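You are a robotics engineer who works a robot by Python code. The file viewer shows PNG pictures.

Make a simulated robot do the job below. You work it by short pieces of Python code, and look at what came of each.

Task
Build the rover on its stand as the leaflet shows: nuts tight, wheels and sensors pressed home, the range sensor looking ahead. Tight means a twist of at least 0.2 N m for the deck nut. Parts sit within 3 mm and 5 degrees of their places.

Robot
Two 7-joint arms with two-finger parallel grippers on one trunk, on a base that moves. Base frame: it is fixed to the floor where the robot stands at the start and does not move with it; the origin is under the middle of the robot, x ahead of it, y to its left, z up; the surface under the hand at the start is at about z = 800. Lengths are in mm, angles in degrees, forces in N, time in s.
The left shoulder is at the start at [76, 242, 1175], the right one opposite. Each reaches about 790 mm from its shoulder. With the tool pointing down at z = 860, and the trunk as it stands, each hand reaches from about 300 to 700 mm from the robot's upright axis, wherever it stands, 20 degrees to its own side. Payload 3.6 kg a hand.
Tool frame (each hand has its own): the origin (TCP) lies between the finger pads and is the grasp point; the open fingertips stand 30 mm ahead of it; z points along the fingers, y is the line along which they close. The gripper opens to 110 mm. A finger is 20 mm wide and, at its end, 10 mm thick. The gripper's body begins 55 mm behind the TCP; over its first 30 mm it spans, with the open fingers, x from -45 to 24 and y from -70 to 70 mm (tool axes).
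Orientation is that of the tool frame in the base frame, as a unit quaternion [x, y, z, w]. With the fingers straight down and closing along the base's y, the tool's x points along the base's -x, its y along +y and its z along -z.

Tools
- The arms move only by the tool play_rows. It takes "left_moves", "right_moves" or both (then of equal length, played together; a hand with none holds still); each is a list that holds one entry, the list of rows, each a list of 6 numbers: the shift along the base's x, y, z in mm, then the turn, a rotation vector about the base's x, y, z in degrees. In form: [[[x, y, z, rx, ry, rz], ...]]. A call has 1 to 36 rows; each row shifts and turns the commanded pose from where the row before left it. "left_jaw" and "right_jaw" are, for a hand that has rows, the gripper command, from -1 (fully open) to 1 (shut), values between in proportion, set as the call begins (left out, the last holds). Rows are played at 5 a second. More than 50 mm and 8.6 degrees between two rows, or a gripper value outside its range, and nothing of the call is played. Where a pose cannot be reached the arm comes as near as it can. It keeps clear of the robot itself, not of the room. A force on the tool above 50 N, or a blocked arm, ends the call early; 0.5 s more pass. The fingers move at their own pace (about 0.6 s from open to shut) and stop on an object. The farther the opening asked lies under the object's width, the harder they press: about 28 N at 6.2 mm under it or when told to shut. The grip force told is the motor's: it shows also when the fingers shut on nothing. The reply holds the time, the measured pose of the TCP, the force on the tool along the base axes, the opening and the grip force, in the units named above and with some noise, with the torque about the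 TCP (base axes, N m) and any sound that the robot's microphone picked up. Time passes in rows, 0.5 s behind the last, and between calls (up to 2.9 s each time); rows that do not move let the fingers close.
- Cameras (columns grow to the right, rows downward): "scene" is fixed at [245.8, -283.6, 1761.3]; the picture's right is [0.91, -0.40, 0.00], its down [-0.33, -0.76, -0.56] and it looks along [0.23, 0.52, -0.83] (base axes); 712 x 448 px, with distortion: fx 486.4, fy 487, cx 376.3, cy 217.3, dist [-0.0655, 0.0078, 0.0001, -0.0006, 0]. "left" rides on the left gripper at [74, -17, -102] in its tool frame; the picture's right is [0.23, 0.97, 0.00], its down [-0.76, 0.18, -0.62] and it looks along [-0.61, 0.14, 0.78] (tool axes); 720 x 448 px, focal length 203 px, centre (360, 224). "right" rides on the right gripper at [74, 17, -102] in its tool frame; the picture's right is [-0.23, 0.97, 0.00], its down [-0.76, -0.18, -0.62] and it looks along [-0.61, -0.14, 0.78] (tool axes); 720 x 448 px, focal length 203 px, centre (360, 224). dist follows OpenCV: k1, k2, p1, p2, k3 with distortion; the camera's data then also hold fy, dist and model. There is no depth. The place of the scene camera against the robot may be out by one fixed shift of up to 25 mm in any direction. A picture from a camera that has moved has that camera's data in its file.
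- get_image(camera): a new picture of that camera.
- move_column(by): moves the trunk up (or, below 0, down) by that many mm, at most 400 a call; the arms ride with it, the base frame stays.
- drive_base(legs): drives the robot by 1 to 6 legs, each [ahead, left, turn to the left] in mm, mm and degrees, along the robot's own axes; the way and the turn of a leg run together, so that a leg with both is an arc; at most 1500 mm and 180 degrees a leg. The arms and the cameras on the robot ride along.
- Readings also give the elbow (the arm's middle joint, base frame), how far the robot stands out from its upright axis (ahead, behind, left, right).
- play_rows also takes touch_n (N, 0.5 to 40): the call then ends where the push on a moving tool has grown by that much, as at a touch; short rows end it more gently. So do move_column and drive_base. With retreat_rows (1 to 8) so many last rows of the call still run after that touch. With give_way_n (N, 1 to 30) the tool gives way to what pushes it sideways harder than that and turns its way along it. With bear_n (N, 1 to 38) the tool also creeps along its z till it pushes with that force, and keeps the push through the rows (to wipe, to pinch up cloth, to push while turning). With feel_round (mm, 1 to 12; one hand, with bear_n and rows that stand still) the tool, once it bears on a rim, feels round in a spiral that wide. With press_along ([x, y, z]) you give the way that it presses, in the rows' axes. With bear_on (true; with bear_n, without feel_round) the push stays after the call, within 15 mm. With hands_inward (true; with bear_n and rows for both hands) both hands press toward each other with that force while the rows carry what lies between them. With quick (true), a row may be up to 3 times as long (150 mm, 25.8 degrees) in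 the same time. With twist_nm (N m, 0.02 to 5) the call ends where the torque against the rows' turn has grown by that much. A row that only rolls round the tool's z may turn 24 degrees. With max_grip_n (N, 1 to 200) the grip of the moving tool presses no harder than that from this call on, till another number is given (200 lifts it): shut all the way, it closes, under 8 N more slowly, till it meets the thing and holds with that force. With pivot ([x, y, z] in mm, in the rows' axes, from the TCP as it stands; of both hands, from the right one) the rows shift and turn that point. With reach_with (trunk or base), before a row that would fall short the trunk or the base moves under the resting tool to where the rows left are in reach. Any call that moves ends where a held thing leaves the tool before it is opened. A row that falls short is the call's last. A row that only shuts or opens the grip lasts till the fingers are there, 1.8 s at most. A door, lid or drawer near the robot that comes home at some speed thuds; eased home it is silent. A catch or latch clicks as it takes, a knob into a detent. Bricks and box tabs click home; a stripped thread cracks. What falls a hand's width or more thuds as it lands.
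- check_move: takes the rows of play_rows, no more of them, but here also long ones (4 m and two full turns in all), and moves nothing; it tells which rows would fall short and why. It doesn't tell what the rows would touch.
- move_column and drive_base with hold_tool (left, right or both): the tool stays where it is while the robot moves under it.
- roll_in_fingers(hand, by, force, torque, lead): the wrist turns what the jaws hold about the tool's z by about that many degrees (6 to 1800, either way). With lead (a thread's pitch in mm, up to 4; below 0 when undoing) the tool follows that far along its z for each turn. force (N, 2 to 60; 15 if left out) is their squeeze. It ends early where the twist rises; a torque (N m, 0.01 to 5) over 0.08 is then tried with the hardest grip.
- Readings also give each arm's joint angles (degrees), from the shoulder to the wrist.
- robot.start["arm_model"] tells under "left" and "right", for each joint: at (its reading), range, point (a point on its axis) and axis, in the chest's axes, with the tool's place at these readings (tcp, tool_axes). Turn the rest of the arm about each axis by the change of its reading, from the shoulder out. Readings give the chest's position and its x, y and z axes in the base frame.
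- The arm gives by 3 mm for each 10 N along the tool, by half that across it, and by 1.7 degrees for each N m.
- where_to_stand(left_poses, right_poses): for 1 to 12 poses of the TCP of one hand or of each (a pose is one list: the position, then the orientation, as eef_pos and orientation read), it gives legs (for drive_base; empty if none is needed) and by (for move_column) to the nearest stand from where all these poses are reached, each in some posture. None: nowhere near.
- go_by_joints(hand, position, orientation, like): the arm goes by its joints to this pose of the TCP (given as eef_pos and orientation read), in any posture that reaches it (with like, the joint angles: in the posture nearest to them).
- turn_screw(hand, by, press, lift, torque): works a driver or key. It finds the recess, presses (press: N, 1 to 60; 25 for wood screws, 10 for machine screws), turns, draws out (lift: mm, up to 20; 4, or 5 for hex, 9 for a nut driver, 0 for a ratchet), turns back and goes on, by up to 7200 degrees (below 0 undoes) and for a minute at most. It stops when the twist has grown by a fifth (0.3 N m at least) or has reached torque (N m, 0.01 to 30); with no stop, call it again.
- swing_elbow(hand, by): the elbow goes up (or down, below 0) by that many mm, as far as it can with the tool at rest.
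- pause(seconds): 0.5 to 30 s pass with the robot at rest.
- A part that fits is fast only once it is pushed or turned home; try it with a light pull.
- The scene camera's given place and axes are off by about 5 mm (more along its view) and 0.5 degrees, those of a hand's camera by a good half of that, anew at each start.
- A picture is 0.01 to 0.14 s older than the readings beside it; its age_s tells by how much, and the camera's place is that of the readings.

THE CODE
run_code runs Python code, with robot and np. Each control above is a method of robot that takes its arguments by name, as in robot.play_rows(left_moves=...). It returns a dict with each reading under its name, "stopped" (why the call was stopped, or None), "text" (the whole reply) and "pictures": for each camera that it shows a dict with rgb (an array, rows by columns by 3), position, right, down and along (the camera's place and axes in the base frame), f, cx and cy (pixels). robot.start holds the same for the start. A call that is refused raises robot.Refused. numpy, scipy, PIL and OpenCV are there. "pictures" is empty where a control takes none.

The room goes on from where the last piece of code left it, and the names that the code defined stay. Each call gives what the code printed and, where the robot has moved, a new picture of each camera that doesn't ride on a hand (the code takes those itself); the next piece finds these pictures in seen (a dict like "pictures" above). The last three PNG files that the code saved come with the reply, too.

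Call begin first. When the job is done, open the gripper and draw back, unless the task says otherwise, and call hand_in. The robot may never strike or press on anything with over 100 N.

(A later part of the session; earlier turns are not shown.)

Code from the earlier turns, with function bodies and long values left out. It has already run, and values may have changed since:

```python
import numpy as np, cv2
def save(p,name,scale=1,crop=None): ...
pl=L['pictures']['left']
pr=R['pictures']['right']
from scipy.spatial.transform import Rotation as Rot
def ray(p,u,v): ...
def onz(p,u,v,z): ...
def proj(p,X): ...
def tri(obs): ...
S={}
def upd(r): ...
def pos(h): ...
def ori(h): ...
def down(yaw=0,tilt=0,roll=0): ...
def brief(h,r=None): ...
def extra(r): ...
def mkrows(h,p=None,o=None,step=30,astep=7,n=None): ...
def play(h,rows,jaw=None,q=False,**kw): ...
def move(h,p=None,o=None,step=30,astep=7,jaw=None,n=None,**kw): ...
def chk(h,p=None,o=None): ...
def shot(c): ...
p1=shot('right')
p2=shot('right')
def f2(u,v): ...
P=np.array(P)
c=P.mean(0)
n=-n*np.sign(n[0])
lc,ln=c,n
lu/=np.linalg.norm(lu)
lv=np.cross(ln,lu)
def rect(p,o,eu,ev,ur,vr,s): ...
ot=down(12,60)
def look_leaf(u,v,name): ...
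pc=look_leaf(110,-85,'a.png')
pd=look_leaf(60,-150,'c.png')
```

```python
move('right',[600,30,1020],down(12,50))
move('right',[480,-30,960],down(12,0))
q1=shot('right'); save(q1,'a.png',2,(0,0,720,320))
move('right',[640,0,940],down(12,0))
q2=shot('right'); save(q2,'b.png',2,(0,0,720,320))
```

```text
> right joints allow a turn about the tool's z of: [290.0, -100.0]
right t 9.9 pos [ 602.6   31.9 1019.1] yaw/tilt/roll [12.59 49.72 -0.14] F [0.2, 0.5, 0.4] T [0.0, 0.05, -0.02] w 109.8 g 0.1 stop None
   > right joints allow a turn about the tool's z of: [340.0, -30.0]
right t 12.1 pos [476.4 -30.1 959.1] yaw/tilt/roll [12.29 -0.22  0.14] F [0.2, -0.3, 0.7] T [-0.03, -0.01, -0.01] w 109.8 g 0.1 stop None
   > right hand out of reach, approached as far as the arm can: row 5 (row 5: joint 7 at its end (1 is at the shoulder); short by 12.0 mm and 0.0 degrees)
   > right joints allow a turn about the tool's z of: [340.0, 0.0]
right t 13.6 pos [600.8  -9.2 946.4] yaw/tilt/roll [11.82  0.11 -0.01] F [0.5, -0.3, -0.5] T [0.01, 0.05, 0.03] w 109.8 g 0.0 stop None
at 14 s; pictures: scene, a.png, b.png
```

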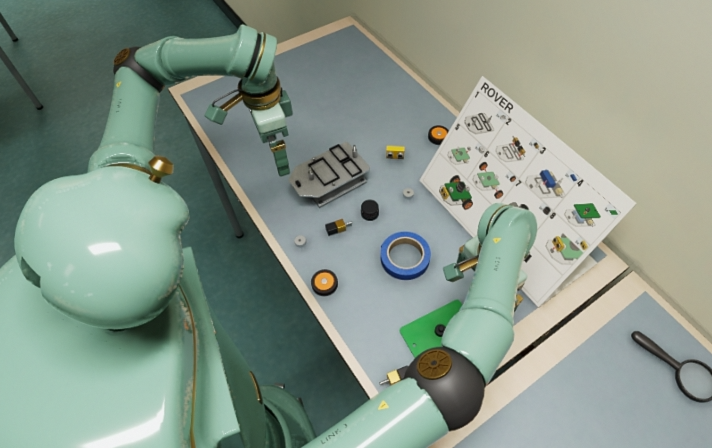

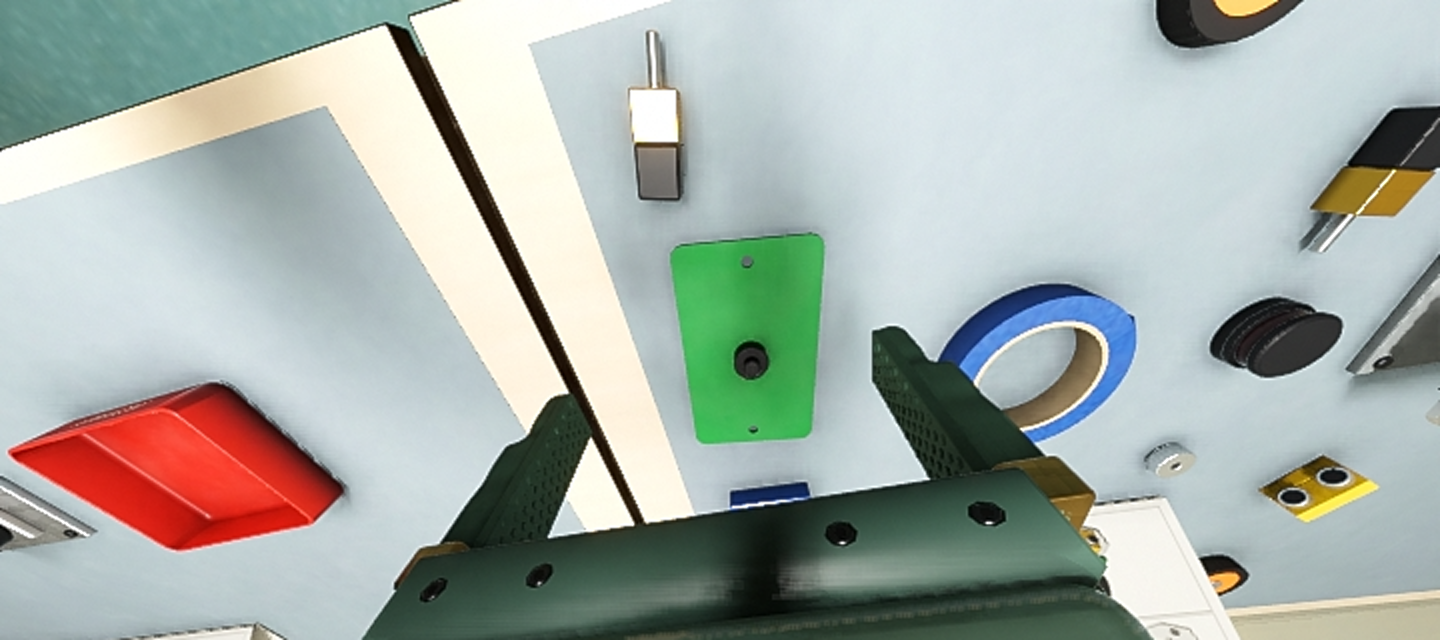

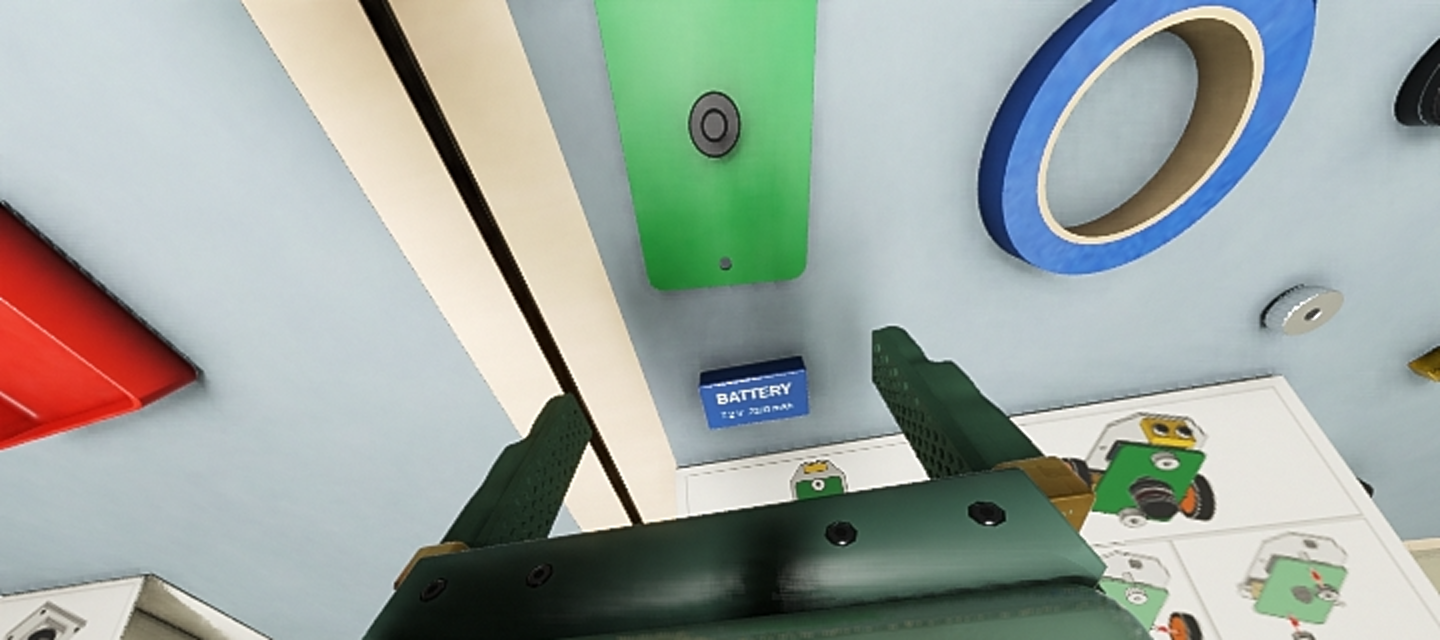

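```python
move('right',[480,-60,1020],down(12,0))
chk('left',[440,440,980],down(12,0))
chk('left',[560,450,980],down(12,0))
chk('left',[560,450,980],down(100,0))
chk('left',[560,450,980],down(-78,0))
```

```text
> right joints allow a turn about the tool's z of: [320.0, -20.0]
right t 15.2 pos [ 482.9  -59.1 1020.2] yaw/tilt/roll [11.71  0.57 -0.06] F [0.3, 0.6, 0.0] T [0.03, 0.01, 0.01] w 109.8 g 0.1 stop None
every row is in reach
every row is in reach
every row is in reach
every row is in reach
at 15 s; pictures: scene
```

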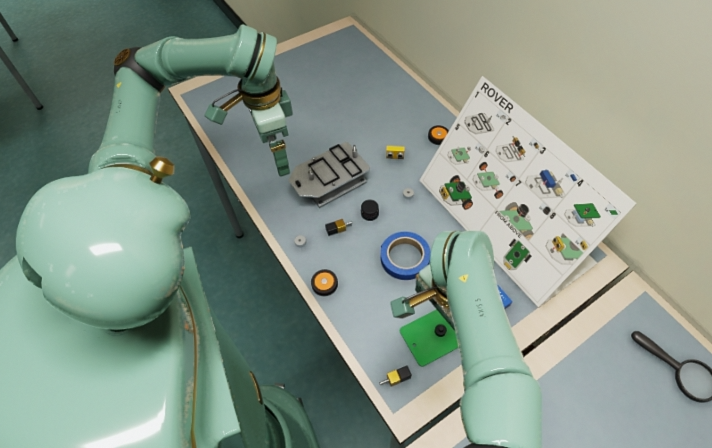

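```python
move('left',[430,445,980],down(12,0))
c1=shot('left'); save(c1,'a.png',3,(140,0,600,300))
move('left',[530,465,980],down(12,0))
c2=shot('left'); save(c2,'b.png',3,(140,0,600,300))
print(S['left_joint angles'])
```

```text
> left joints allow a turn about the tool's z of: [270.0, -90.0]
left t 16.9 pos [430.6 444.7 980.2] yaw/tilt/roll [11.82 -0.2   0.25] F [0.3, -0.8, 0.8] T [0.02, -0.03, -0.01] w 110.0 g 0.1 stop None
   > left joints allow a turn about the tool's z of: [260.0, -110.0]
left t 18.2 pos [529.4 466.6 978.8] yaw/tilt/roll [11.82  0.1  -0.13] F [-0.5, -0.1, 0.6] T [-0.02, 0.02, 0.01] w 110.0 g 0.0 stop None
[72.8, 58.8, -50.3, 77.0, 119.6, -129.1, 70.0]
at 18 s; pictures: scene, a.png, b.png
```

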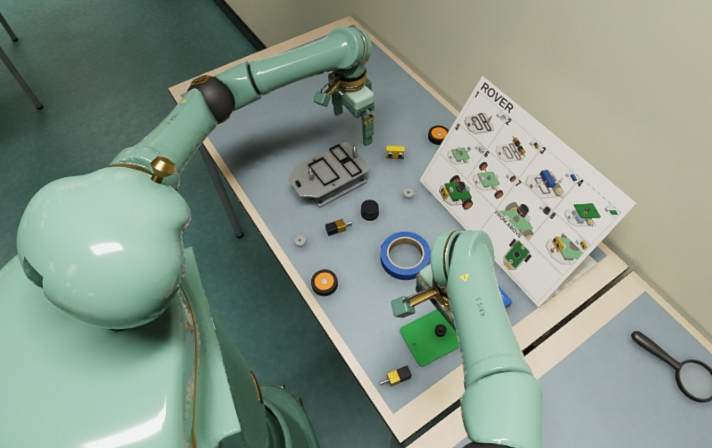

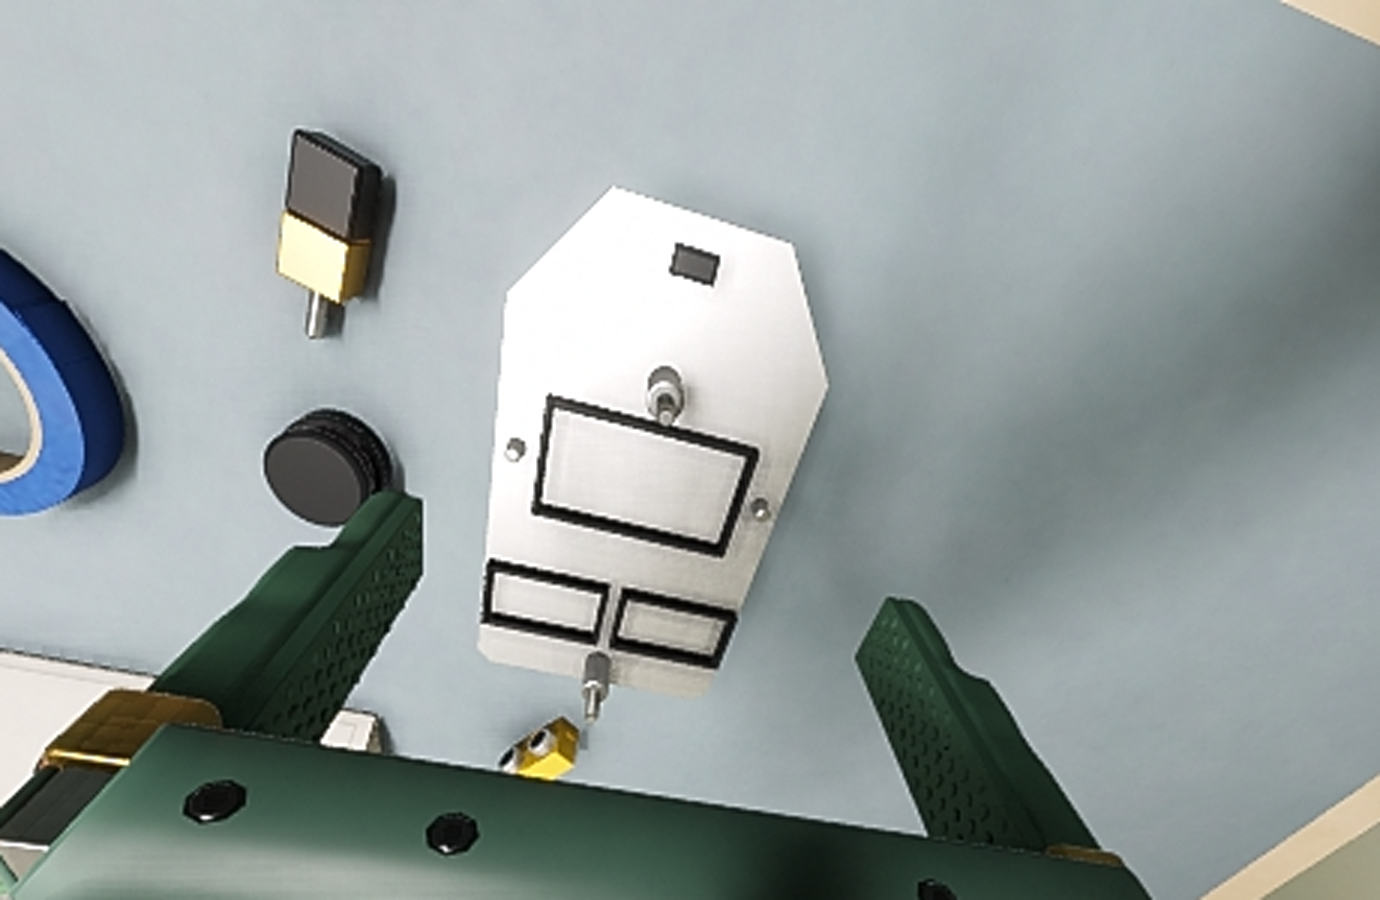

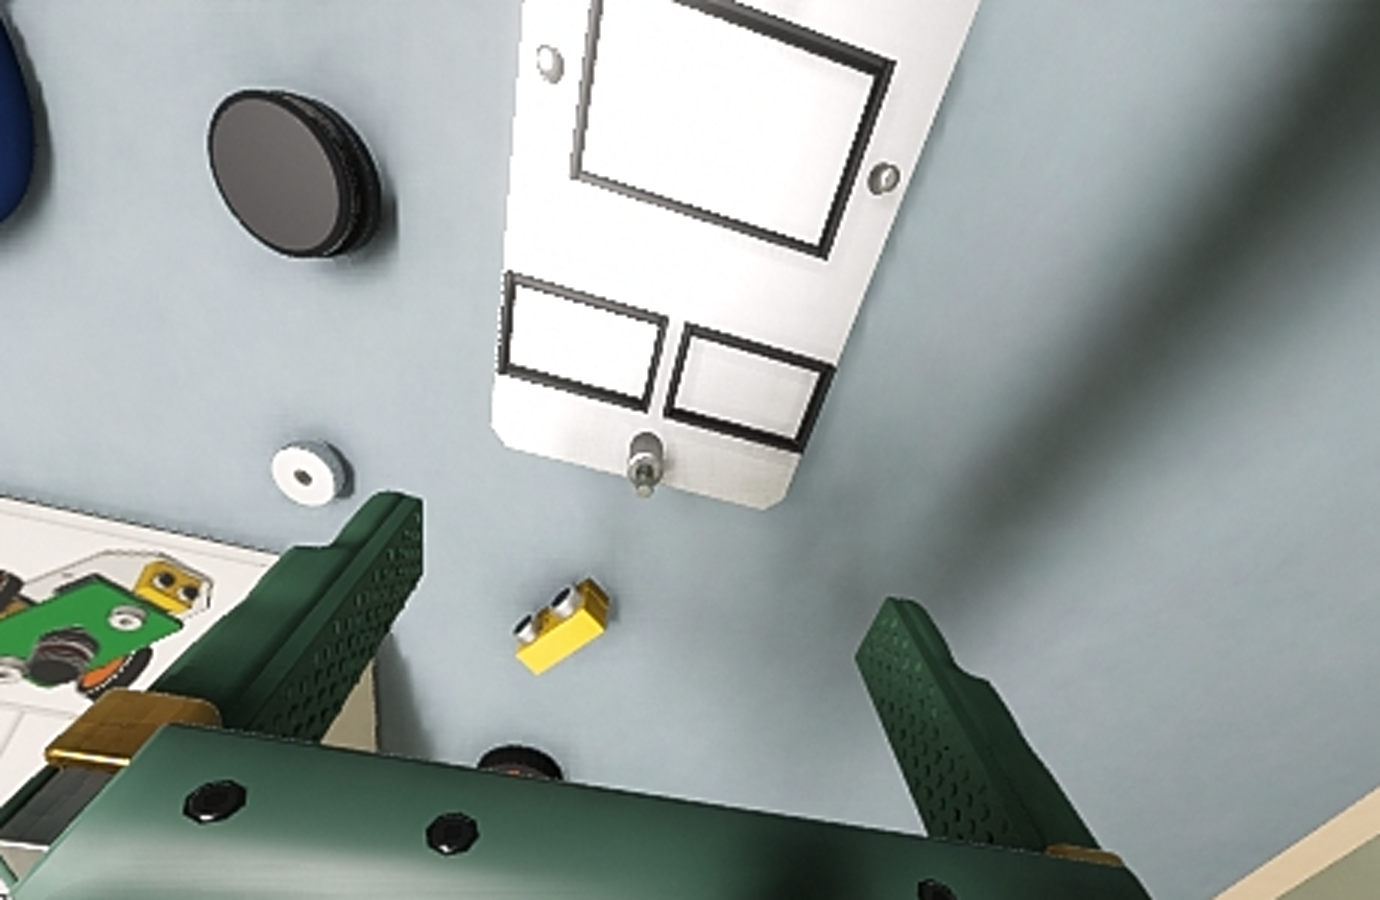

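```python
def g3(u,v,x0=140,y0=0,s=3): return (x0+(u+.5)/s-.5,y0+(v+.5)/s-.5)
for n,a,b in [('stud rear tip',(592,716),(644,489)),('pinR',(514,451),(547,63)),('pinL',(760,511),(886,179)),('bat c',(533,514),(570,178)),('bat c2',(723,558),(827,260)),('plate c',(478,652),(491,427)),('plate c2',(700,698),(765,510)),('lidar top',(313,477),(276,173)),('m pocket',(482,623),(497,373)),('m pocket2',(718,668),(801,453))]:
    print(n,*tri([(c1,*g3(*a)),(c2,*g3(*b))]))
def camtool(p,h):
    o=ori(h); Rm=o.inv().as_matrix()
    return Rm@(p['position']-pos(h)), Rm@np.stack([p['right'],p['down'],p['along']],1)
print(camtool(c2,'left'))
r=robot.get_image(camera='left'); print(r.keys())
for i in range(3):
    r=upd(robot.pause(seconds=0.5)); print(pos('left'),S['left_orientation'],shot('left')['position'],shot('left')['along'])
```

```text
stud rear tip [531.29 461.85 894.04] [0.2, 0.2]
pinR [451.04 397.78 861.43] [0.09, 0.09]
pinL [433.05 490.64 861.87] [0.6, 0.6]
bat c [470.12 411.31 863.88] [0.01, 0.01]
bat c2 [455.72 486.3  864.24] [0.33, 0.33]
plate c [546.28 408.84 860.38] [0.01, 0.01]
plate c2 [534.03 515.58 852.71] [1.04, 1.04]
lidar top [510.46 321.32 829.32] [0.13, 0.13]
m pocket [527.24 406.52 864.01] [0.0, 0.0]
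m pocket2 [507.26 511.72 862.09] [0.05, 0.05]
(array([  73.09,  -15.95, -103.  ]), array([[ 0.23, -0.76, -0.61],
       [ 0.97,  0.18,  0.14],
       [ 0.  , -0.62,  0.78]]))
dict_keys(['stopped', 'text', 'taken', 'pictures'])
[529.4 466.6 978.8] [-0.104, 0.995, -0.001, 0.002] [ 461.3  435.2 1081. ] [ 0.57  0.26 -0.78]
[529.4 466.6 978.7] [-0.104, 0.995, -0.001, 0.002] [ 461.4  435.2 1080.9] [ 0.57  0.26 -0.78]
[529.5 466.7 978.8] [-0.104, 0.995, -0.001, 0.002] [ 461.4  435.2 1081. ] [ 0.57  0.26 -0.78]
at 20 s; pictures: scene
```

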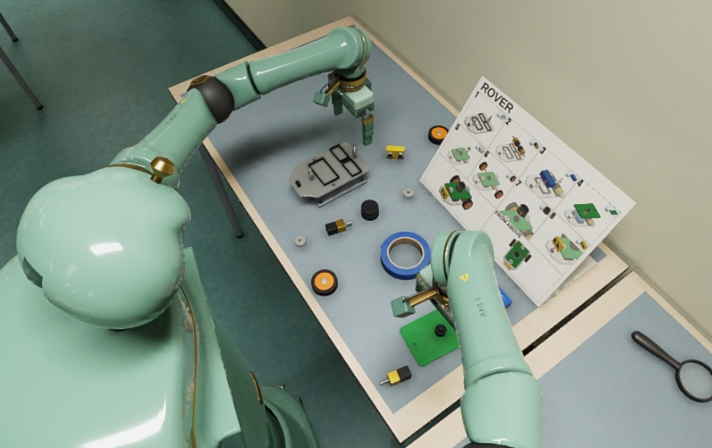

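```python
def shot(c):
    p=robot.get_image(camera=c)['pictures'][c]
    if c!='scene': p['tcp']=pos(c); p['rot']=ori(c); p['hand']=c
    return p
CC=np.array([465,450,860.])
views=[]
for yaw,dz,fw in [(57,965,30),(102,965,20),(12,960,40),(-33,965,30),(-78,965,20)]:
    d=np.array([np.cos(np.radians(yaw)),np.sin(np.radians(yaw)),0])
    t=CC+fw*d; t[2]=dz
    move('left',t,down(yaw,0),astep=8)
    upd(robot.pause(seconds=0.5))
    views.append(shot('left'))
im=np.vstack([np.hstack([v['rgb'][:300,100:620] for v in views[:3]]),np.hstack([v['rgb'][:300,100:620] for v in views[3:]+[c1]])])
save(im,'a.png')
```

```text
> left joints allow a turn about the tool's z of: [310.0, -60.0]
left t 21.4 pos [481.6 474.3 965.7] yaw/tilt/roll [56.97 -0.26 -0.25] F [0.2, -0.3, 0.3] T [0.03, 0.02, -0.02] w 110.0 g 0.0 stop None
   > left joints allow a turn about the tool's z of: [350.0, -10.0]
left t 23.4 pos [462.8 468.8 964.3] yaw/tilt/roll [102.34  -0.09  -0.07] F [-0.7, -0.4, 0.7] T [0.0, 0.02, -0.02] w 110.0 g 0.0 stop None
   > left joints allow a turn about the tool's z of: [260.0, -100.0]
left t 26.9 pos [504.6 459.  957.8] yaw/tilt/roll [11.71 -0.22  0.14] F [-0.2, 0.2, 0.0] T [0.0, -0.02, 0.0] w 110.0 g 0.1 stop None
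   > left joints allow a turn about the tool's z of: [220.0, -140.0]
left t 29.0 pos [490.3 434.1 965. ] yaw/tilt/roll [-33.25   0.41   0.24] F [0.2, 0.2, 0.0] T [-0.01, 0.0, -0.03] w 110.0 g 0.0 stop None
   > left joints allow a turn about the tool's z of: [180.0, -190.0]
left t 31.1 pos [469.4 431.2 966.5] yaw/tilt/roll [-77.98   0.14  -0.18] F [0.0, -0.1, -0.7] T [0.04, -0.01, 0.03] w 110.0 g 0.1 stop None
at 32 s; pictures: scene, a.png
```

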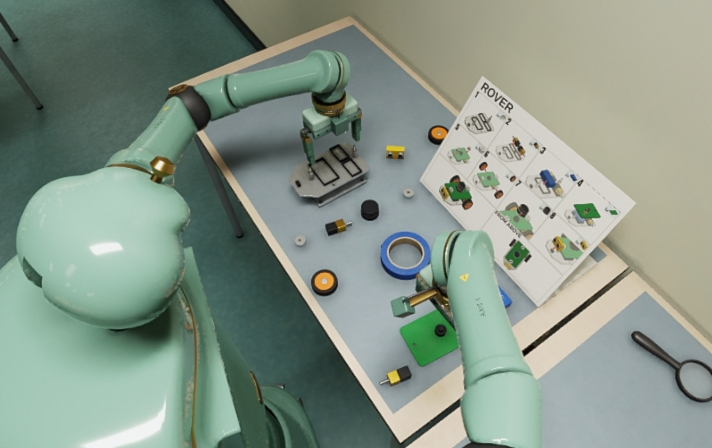

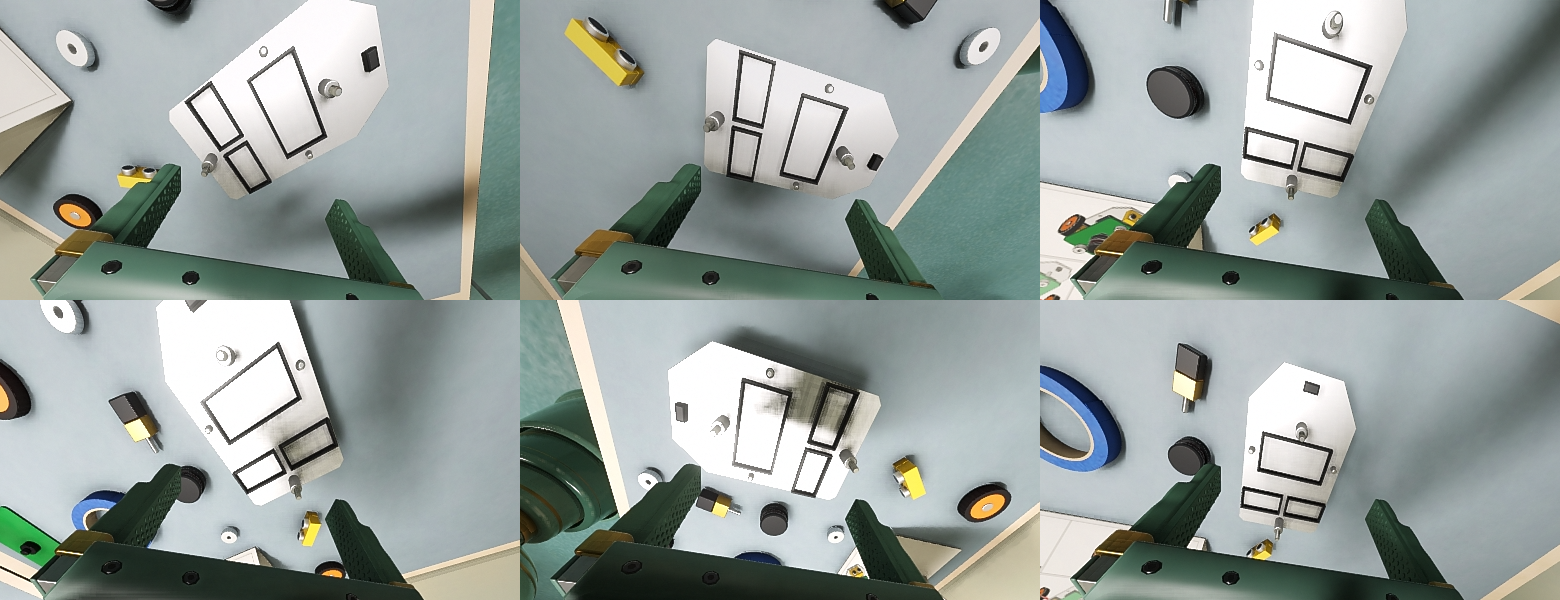

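```python
def ax(yaw):
    a=np.radians(yaw); return np.array([np.cos(a),np.sin(a),0]),np.array([-np.sin(a),np.cos(a),0])
eu,ev=ax(11)
def top(p,o,yaw,ur,vr,s,grid=10):
    eu,ev=ax(yaw)
    im=rect(p,o,eu,ev,ur,vr,s).copy()
    if grid:
        for u in np.arange(np.ceil(ur[0]/grid)*grid,ur[1],grid):
            for v in np.arange(np.ceil(vr[0]/grid)*grid,vr[1],grid):
                c=(int(round((u-ur[0])*s)),int(round((vr[1]-v)*s)))
                cv2.circle(im,c,2 if (u==0 or v==0) else 1,(255,0,0) if (u%50==0 and v%50==0) or u==0 or v==0 else (0,160,255),-1)
    return im
O=[442,444.2,863]
ims=[top(v,O,11,(-100,120),(-65,65),3.5) for v in views+[c1]]
save(np.vstack([np.hstack(ims[:2]),np.hstack(ims[2:4])]),'a.png'); save(np.hstack(ims[4:]),'b.png')
```

```text
at 32 s; pictures: a.png, b.png
```

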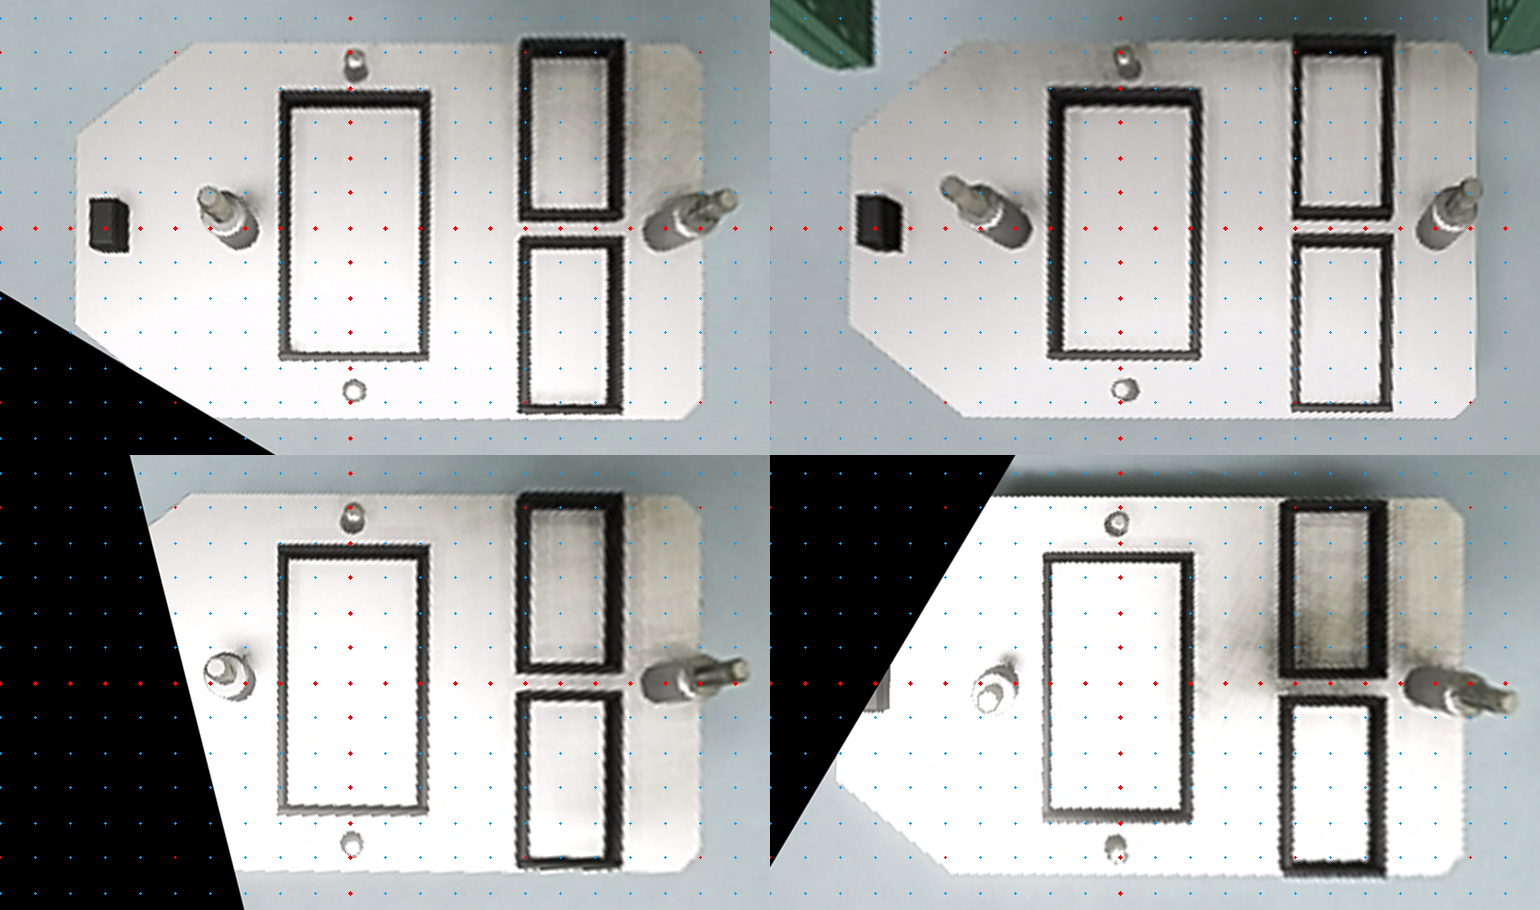

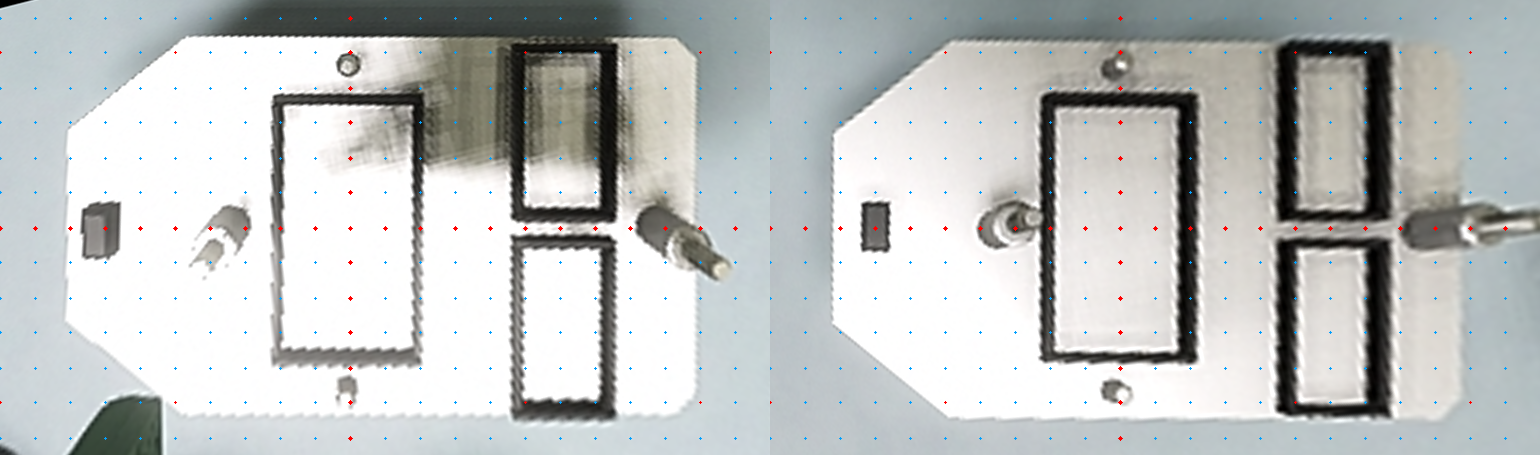

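```python
for yaw,tilt,roll,t in [(11,25,0,[500,456,960]),(11,-20,0,[440,445,960]),(11,0,25,[480,480,975]),(11,0,-25,[480,420,975]),(11,0,0,[470,450,935])]:
    move('left',t,down(yaw,tilt,roll),astep=8)
    upd(robot.pause(seconds=0.5))
    views.append(shot('left'))
im=np.vstack([np.hstack([v['rgb'][:300,100:620] for v in views[5:8]]),np.hstack([v['rgb'][:300,100:620] for v in views[8:]+[c2]])])
save(im,'a.png')
```

```text
> left joints allow a turn about the tool's z of: [230.0, -100.0]
left t 34.6 pos [500.  458.  959.6] yaw/tilt/roll [10.91 24.73  0.08] F [-0.1, 0.4, -0.1] T [0.04, 0.0, -0.05] w 110.0 g 0.1 stop None
   > left joints allow a turn about the tool's z of: [270.0, -100.0]
left t 36.8 pos [439.7 445.4 959.5] yaw/tilt/roll [ 11.07 -20.03  -0.03] F [0.6, -0.3, 0.1] T [-0.02, 0.01, -0.01] w 110.0 g 0.1 stop None
   > left joints allow a turn about the tool's z of: [270.0, -80.0]
left t 38.7 pos [480.8 479.4 973.8] yaw/tilt/roll [11.21 -0.22 24.97] F [0.4, 0.8, -0.7] T [0.0, 0.0, -0.02] w 110.0 g 0.0 stop None
   > left joints allow a turn about the tool's z of: [260.0, -120.0]
left t 41.2 pos [479.4 421.5 977.7] yaw/tilt/roll [ 10.97   0.12 -25.32] F [0.2, -0.1, 1.3] T [-0.01, 0.0, 0.01] w 110.0 g 0.1 stop None
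   > left joints allow a turn about the tool's z of: [260.0, -100.0]
left t 43.0 pos [470.3 448.6 935.2] yaw/tilt/roll [11.02  0.14  0.22] F [0.5, -0.1, -0.1] T [-0.03, -0.01, 0.02] w 110.0 g 0.0 stop None
at 43 s; pictures: scene, a.png
```

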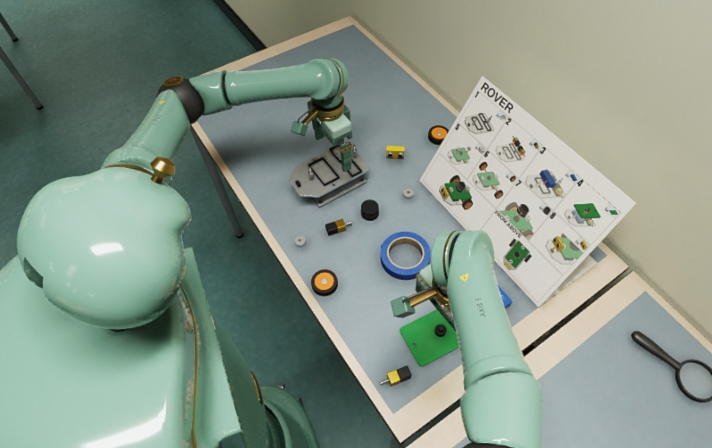

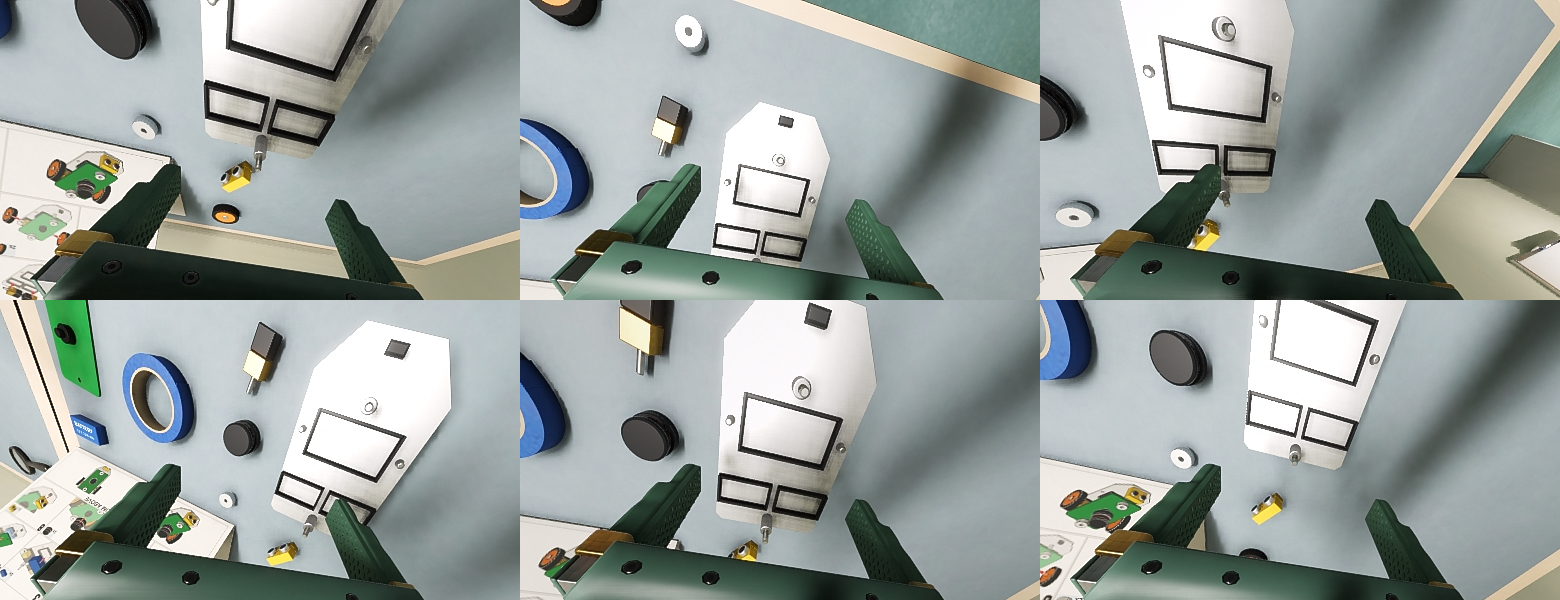

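```python
from scipy.optimize import least_squares
from scipy.ndimage import map_coordinates, gaussian_filter
CAL={'left':np.zeros(9),'right':np.zeros(9)}
def corr(p,c=None):
    if c is None: c=CAL[p['hand']]
    Rg=np.stack([p['right'],p['down'],p['along']],1)
    U,_,Vt=np.linalg.svd(Rg); Rg=U@Vt
    Rn=Rg@Rot.from_rotvec(c[3:6],degrees=True).as_matrix()
    q=dict(p); q['position']=p['position']+Rg@c[:3]; q['right'],q['down'],q['along']=Rn.T
    q['f']=p['f']+c[6]; q['cx']=p['cx']-0.5+c[7]; q['cy']=p['cy']-0.5+c[8]
    return q
for p in (c1,c2,pl): p['hand']='left'
for p in (q1,q2,pr): p['hand']='right'
names=['x','y','yaw','z0','h','t','bu','bhu','bhv','mu','mhu','mv','mhv','bias']
m0=np.array([442,444.2,11,859,5,2.5,0.5,18.5,35.5,62,11.5,28,22.5,0.0])
def ch_edges(m,cam,fix=None):
    x,y,yaw,z0,h,t,bu,bhu,bhv,mu,mhu,mv,mhv,bias=m
    eu,ev=ax(yaw); O=np.array([x,y,0.]); P=[];N=[];Tn=[]
    ts=np.linspace(-0.75,0.75,9)
    for cu,cv,hu,hv in [(bu,0,bhu,bhv),(mu,mv,mhu,mhv),(mu,-mv,mhu,mhv)]:
        C=O+cu*eu+cv*ev
        for n,tt,a,b in [(eu,ev,hu,hv),(-eu,ev,hu,hv),(ev,eu,hv,hu),(-ev,eu,hv,hu)]:
            for off,nn in [(a,-n),(a+t,n)]:   # nn: from the wall to the bright side
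                vis=(cam-(C+n*off))@nn>0
                z=z0 if vis else z0+h
                for s in ts:
                    P.append(C+n*off+tt*s*(b-1)+[0,0,z]);N.append(nn);Tn.append(tt)
    return np.array(P),np.array(N),np.array(Tn)
def gray(p):
    if 'g' not in p: p['g']=gaussian_filter(p['rgb'].astype(float).mean(2),0.6)
    return p['g']
def greenmask(p):
    a=p['rgb'].astype(float); m=(a[...,1]>a[...,0]*1.25+4)&(a[...,1]>a[...,2]*1.05)
    return cv2.dilate(cv2.morphologyEx(m.astype(np.uint8),cv2.MORPH_OPEN,np.ones((3,3))),np.ones((7,7)))>0
def normals(q,P,N,Tn):
    a=proj(q,P); t=proj(q,P+Tn*0.1)-a; t/=np.linalg.norm(t,axis=1)[:,None]
    n=np.stack([-t[:,1],t[:,0]],1); s=np.sign(((proj(q,P+N*0.1)-a)*n).sum(1)); return a,n*s[:,None]
def search(g,a,n,w,thr=20,sign=1):
    ss=np.arange(-w,w+.01,0.1); X=a[:,None,:]+ss[None,:,None]*n[:,None,:]
    I=map_coordinates(g,[X[...,1],X[...,0]],order=3,mode='nearest'); G=np.gradient(I,0.1,axis=1)
    G=np.abs(G) if sign==0 else G*sign
    k=G.argmax(1); ok=(G.max(1)>thr)&(k>0)&(k<len(ss)-1)&(a[:,0]>3)&(a[:,0]<716)&(a[:,1]>3)&(a[:,1]<444)
    return a+ss[k][:,None]*n,ok
def fit_ch(vs,m,c,freem,freec,ws=(4,3,2,1.5,1.5)):
    m=m.copy();c=c.copy()
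    for w in ws:
        obs=[]
        for p in vs:
            q=corr(p,c); P,N,Tn=ch_edges(m,q['position']); a,n=normals(q,P,N,Tn)
            e,ok=search(gray(p),a,n,w)
            gm=greenmask(p); ii=np.clip(a.round().astype(int),0,[719,447]); ok&=~gm[ii[:,1],ii[:,0]]
            obs.append((p,e,n,ok,q['position']))
        def res(z,split=False):
            mm=m.copy();cc=c.copy(); mm[freem]=z[:len(freem)]; cc[freec]=z[len(freem):]
            out=[]
            for p,e,n,ok,cp in obs:
                q=corr(p,cc); P,N,Tn=ch_edges(mm,cp)
                out.append((((proj(q,P)-e)*n).sum(1)+mm[13])[ok])
            return out if split else np.concatenate(out)
        s=least_squares(res,np.r_[m[freem],c[freec]],loss='soft_l1',f_scale=0.3)
        rr=res(s.x,True)
        m[freem]=s.x[:len(freem)]; c[freec]=s.x[len(freem):]
    print('rms',[round(float(np.median(abs(r))*1.48),2) for r in rr],[len(r) for r in rr])
    print(dict(zip(names,m.round(2).tolist()))); print('cal',c)
    return m,c
import time; t0=time.time()
mch,cl=fit_ch(views+[c1,c2],m0,np.zeros(9),list(range(14)),[0,1,2,3,4,5])
print(time.time()-t0)
m2,cl2=fit_ch(views+[c1,c2],mch,cl,list(range(14)),list(range(9)),ws=(1.5,1.5))
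```

```text
rms [0.26, 0.56, 1.11, 0.85, 0.54, 0.63, 0.33, 1.0, 0.48, 0.33, 0.62, 1.0] [216, 216, 208, 215, 215, 185, 216, 200, 185, 215, 215, 200]
{'x': 5216.44, 'y': 1366.51, 'yaw': 10.93, 'z0': 856.69, 'h': 6.66, 't': 2.76, 'bu': -4863.1, 'bhu': 18.87, 'bhv': 35.92, 'mu': -4800.71, 'mhu': 11.84, 'mv': 28.12, 'mhv': 22.81, 'bias': -0.12}
cal [-0.84 -3.41 -0.53 -0.58  0.34  0.12  0.    0.    0.  ]
33.895976305007935
rms [0.29, 0.6, 0.99, 0.93, 0.43, 0.61, 0.27, 0.5, 0.63, 0.39, 0.43, 0.98] [216, 216, 205, 215, 215, 185, 216, 201, 175, 215, 215, 201]
{'x': 10944.18, 'y': 2473.66, 'yaw': 10.93, 'z0': 856.77, 'h': 6.64, 't': 2.77, 'bu': -10696.8, 'bhu': 18.82, 'bhv': 35.88, 'mu': -10634.46, 'mhu': 11.83, 'mv': 28.08, 'mhv': 22.77, 'bias': -0.12}
cal [-0.24 -3.61  0.3  -0.46  0.82  0.12 -0.6   2.35 -0.64]
at 43 s; pictures: none, as the robot has not moved
```

```python
from scipy.ndimage import spline_filter
def gray(p):
    if 'gs' not in p: p['gs']=spline_filter(gaussian_filter(p['rgb'].astype(float).mean(2),0.6),3,mode='nearest')
    return p['gs']
def search(g,a,n,w,thr=20,sign=1):
    ss=np.arange(-w,w+.01,0.1); X=a[:,None,:]+ss[None,:,None]*n[:,None,:]
    I=map_coordinates(g,[X[...,1],X[...,0]],order=3,mode='nearest',prefilter=False); G=np.gradient(I,0.1,axis=1)
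    G=np.abs(G) if sign==0 else G*sign
    k=G.argmax(1); ok=(G.max(1)>thr)&(k>0)&(k<len(ss)-1)&(a[:,0]>3)&(a[:,0]<716)&(a[:,1]>3)&(a[:,1]<444)
    return a+ss[k][:,None]*n,ok
def ch_edges(m,cam,fix=None):
    x,y,yaw,z0,h,t,bu,bhu,bhv,mu,mhu,mv,mhv,bias=m
    eu,ev=ax(yaw); O=np.array([x,y,0.]); P=[];N=[];Tn=[]
    ts=np.linspace(-0.75,0.75,9)[:,None]; one=np.ones((9,1))
    for cu,cv,hu,hv in [(bu,0,bhu,bhv),(mu,mv,mhu,mhv),(mu,-mv,mhu,mhv)]:
        C=O+cu*eu+cv*ev
        for n,tt,a,b in [(eu,ev,hu,hv),(-eu,ev,hu,hv),(ev,eu,hv,hu),(-ev,eu,hv,hu)]:
            for off,nn in [(a,-n),(a+t,n)]:
                z=z0 if (cam-(C+n*off))@nn>0 else z0+h
                P.append(C+n*off+tt*ts*(b-1)+[0,0,z]);N.append(nn*one);Tn.append(tt*one)
    return np.vstack(P),np.vstack(N),np.vstack(Tn)
m0=np.array([442,444.2,11,857,6.5,2.7,0,18.8,35.9,62.4,11.8,28.1,22.8,0.0])
FM=[0,1,2,3,4,5,7,8,9,10,11,12,13]
mch,cl=fit_ch(views+[c1,c2],m0,np.zeros(9),FM,[0,1,2,3,4,5],ws=(4,3,2))
import io,contextlib
for p in views+[c1,c2]:
    with contextlib.redirect_stdout(io.StringIO()) as f:
        mm,_=fit_ch([p],mch,cl,[0,1,2,3],[],ws=(3,2,1.5))
    print(mm[:4],f.getvalue().split('\n')[0])
```

```text
rms [0.26, 0.56, 1.14, 0.92, 0.56, 0.56, 0.33, 1.0, 0.52, 0.33, 0.56, 0.99] [216, 216, 216, 215, 215, 185, 216, 200, 186, 215, 215, 206]
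{'x': 441.55, 'y': 444.51, 'yaw': 10.93, 'z0': 856.68, 'h': 6.7, 't': 2.75, 'bu': 0.0, 'bhu': 18.88, 'bhv': 35.9, 'mu': 62.38, 'mhu': 11.84, 'mv': 28.12, 'mhv': 22.8, 'bias': -0.12}
cal [-0.81 -3.36 -0.53 -0.57  0.34  0.1   0.    0.    0.  ]
[441.91 444.72  10.89 856.18] rms [0.17] [216]
[442.17 444.53  10.87 856.66] rms [0.18] [216]
[441.69 445.51  10.93 856.63] rms [0.18] [216]
[441.21 443.8   10.94 856.55] rms [0.17] [215]
[441.88 444.09  10.98 856.54] rms [0.26] [215]
[441.45 444.62  11.12 857.24] rms [0.31] [186]
[441.57 445.07  10.77 856.37] rms [0.18] [216]
[441.56 443.85  10.71 856.28] rms [0.19] [202]
[440.78 443.92  11.13 857.44] rms [0.12] [186]
[441.58 444.37  10.93 856.19] rms [0.18] [214]
[441.23 445.2   10.92 857.01] rms [0.18] [215]
[441.09 445.18  10.98 856.35] rms [0.18] [206]
at 43 s; pictures: none, as the robot has not moved
```

```python
def register(p,m=None,ws=(4,2.5,1.5),keep=None,quiet=False,rot=True):
    # camera pose refined against the chassis model; returns the refined picture dict and the shift
    if m is None: m=mch
    q0=corr(p); z=np.zeros(6); C=np.array([m[0],m[1],m[3]])
    def mk(z):
        q=dict(q0); Rr=Rot.from_rotvec(z[3:],degrees=True)
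        q['position']=C+Rr.apply(q0['position']-C)+z[:3]
        for k in('right','down','along'): q[k]=Rr.apply(q0[k])
        return q
    gm=greenmask(p)
    for w in ws:
        q=mk(z); P,N,Tn=ch_edges(m,q['position']); a,n=normals(q,P,N,Tn); e,ok=search(gray(p),a,n,w)
        ii=np.clip(a.round().astype(int),0,[719,447]); ok&=~gm[ii[:,1],ii[:,0]]
        if keep is not None: ok&=keep(P,a)
        f=lambda z: np.r_[(((proj(mk(z),P)-e)*n).sum(1)+m[13])[ok],z[3:5]*8,z[5]*2,z[:3]*0.3]
        s=least_squares(f,z,loss='soft_l1',f_scale=0.3); z=s.x
    if not quiet: print('reg',z,'n',ok.sum(),'rms %.2f'%(np.median(abs(s.fun[:-6]))*1.48))
    return mk(z),z
CAL['left']=cl.copy()
rv=[register(p)[0] for p in views+[c1,c2]]
EU,EV=ax(mch[2]); OC=np.array([mch[0],mch[1],0]); EZ=np.array([0,0,1.])
def W(u,v,z): return OC+u*EU+v*EV+z*EZ
def toC(X): X=np.array(X)-OC; return np.array([X@EU,X@EV,X[2]])
def tiles(qs,X,half=14,s=8,cols=6,z=None,grid=5):
    ims=[top(q,X,mch[2],(-half,half),(-half,half),s,grid) for q in qs]
    while len(ims)%cols: ims.append(ims[0]*0)
    return np.vstack([np.hstack(ims[i:i+cols]) for i in range(0,len(ims),cols)])
save(tiles(rv,W(90,0,893)),'a.png'); save(tiles(rv,W(-33,0,893)),'b.png'); save(tiles(rv,W(-69,0,866)),'c.png')
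```

```text
reg [-0.36 -0.19  0.51 -0.05 -0.01  0.02] n 216 rms 0.17
reg [-0.62 -0.01  0.01 -0.02 -0.04  0.05] n 216 rms 0.18
reg [-0.14 -1.    0.05 -0.02 -0.   -0.  ] n 216 rms 0.18
reg [ 0.34  0.7   0.15  0.01  0.02 -0.01] n 215 rms 0.17
reg [-0.34  0.42  0.17  0.16  0.01 -0.03] n 215 rms 0.26
reg [ 0.07 -0.12 -0.49 -0.05  0.03 -0.18] n 186 rms 0.32
reg [-0.01 -0.54  0.3  -0.01  0.    0.14] n 216 rms 0.18
reg [-0.02  0.67  0.41 -0.02  0.    0.21] n 202 rms 0.19
reg [ 0.77  0.57 -0.73 -0.    0.01 -0.18] n 186 rms 0.12
reg [-0.04  0.14  0.52 -0.03  0.01 -0.  ] n 214 rms 0.18
reg [ 0.3  -0.69 -0.29 -0.01  0.02  0.  ] n 215 rms 0.18
reg [ 0.46 -0.67  0.33 -0.01  0.01 -0.05] n 206 rms 0.18
at 43 s; pictures: a.png, b.png, c.png
```

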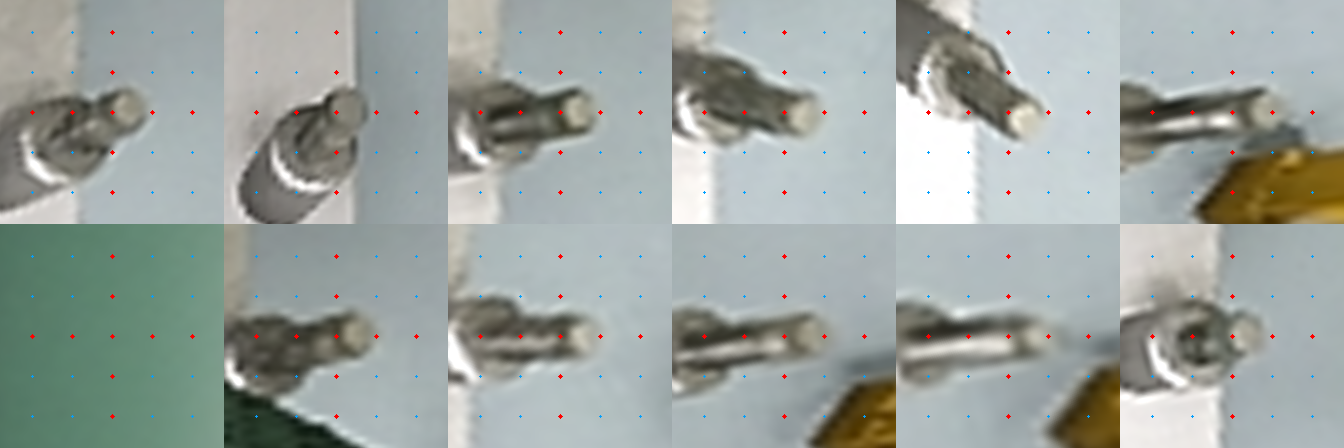

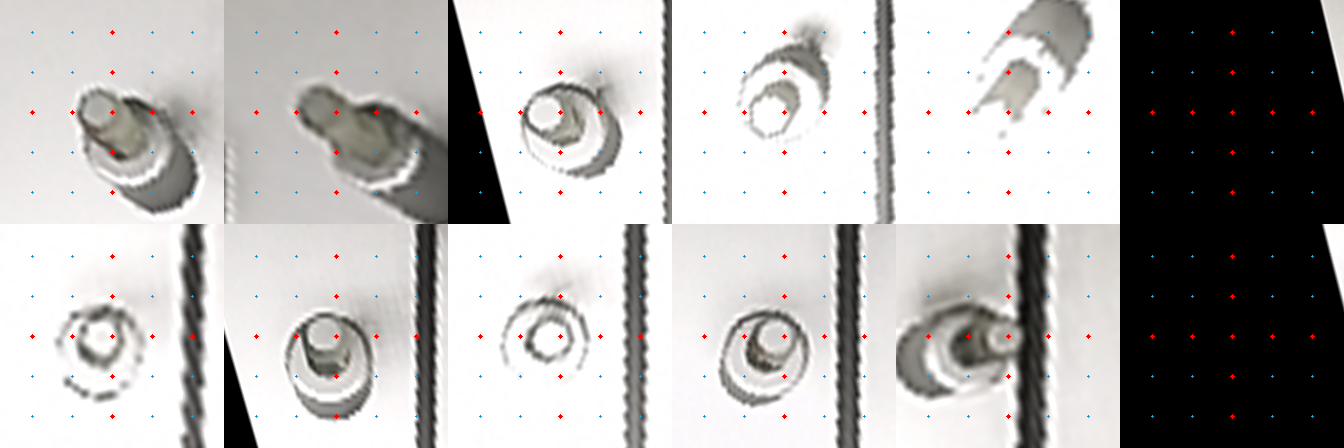

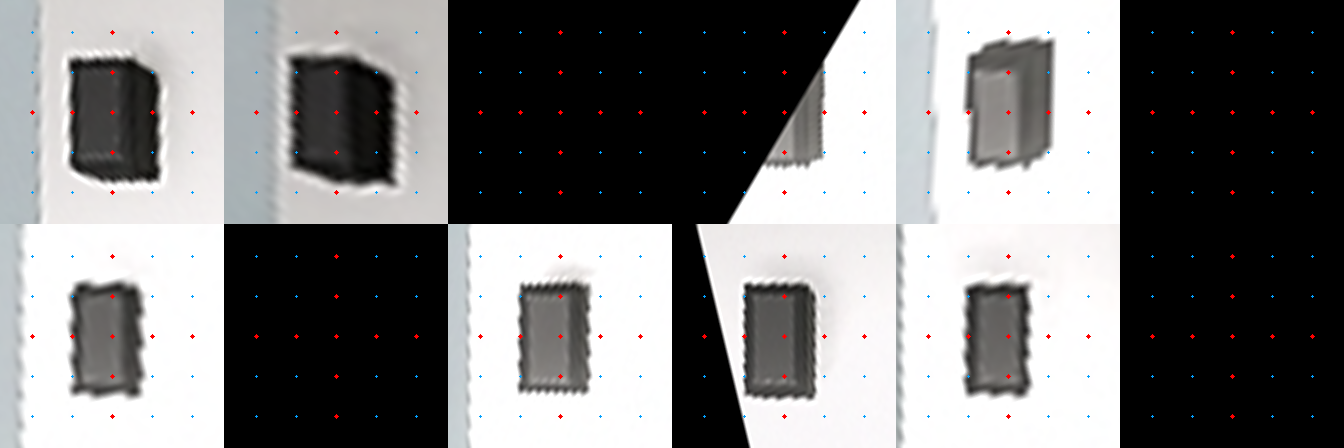

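```python
def tri_tiles(qs,X,pts,half=14,s=8,cols=6,yaw=None):
    eu,ev=ax(mch[2] if yaw is None else yaw); obs=[]; T=int(2*half*s)
    for (px,py) in pts:
        i=int(py//T)*cols+int(px//T); u=(px%T)/s-half; v=half-(py%T)/s
        uv=proj(qs[i],np.array(X)+u*eu+v*ev)[0]; obs.append((qs[i],*uv))
    return tri(obs)
X,e=tri_tiles(rv,W(90,0,893),[(126,108),(346,108),(577,110),(805,115),(1023,119),(1264,106),(354,331),(583,337),(809,333),(1036,337),(1244,333)]); print(toC(X),e)
X,e=tri_tiles(rv,W(-33,0,893),[(97,108),(316,107),(545,111),(768,116),(97,338),(324,333),(547,340),(776,336),(1002,337)]); print(toC(X),e)
X,e=tri_tiles(rv,W(90,0,893),[(65,140),(313,153),(500,127),(958,78),(490,341),(1194,345)]); print('shoulder',toC(X),e)
X,e=tri_tiles(rv,W(-69,0,866),[(98,111),(320,110),(995,114),(99,337),(546,337),(775,336),(997,338)]); print('peg',toC(X),e)
allv=[rv[i] for i in (1,3,4,6,8,9,10)]
save(tiles([rv[i] for i in (3,4,6,8,9,10)],[425,305,822],half=45,s=5,cols=3,grid=10),'a.png')
```

```text
[ 90.5   -0.05 895.83] [0.2, 0.35, 0.11, 0.2, 0.13, 0.45, 0.31, 0.27, 0.11, 0.4, 0.26]
[-34.53  -0.27 895.44] [0.26, 0.21, 0.12, 0.3, 0.44, 0.2, 0.36, 0.33, 0.12]
shoulder [ 90.69  -0.32 878.33] [0.26, 0.51, 0.08, 0.28, 0.38, 0.22]
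peg [-70.4   -0.12 866.86] [0.06, 0.15, 0.14, 0.13, 0.24, 0.39, 0.2]
at 43 s; pictures: a.png
```

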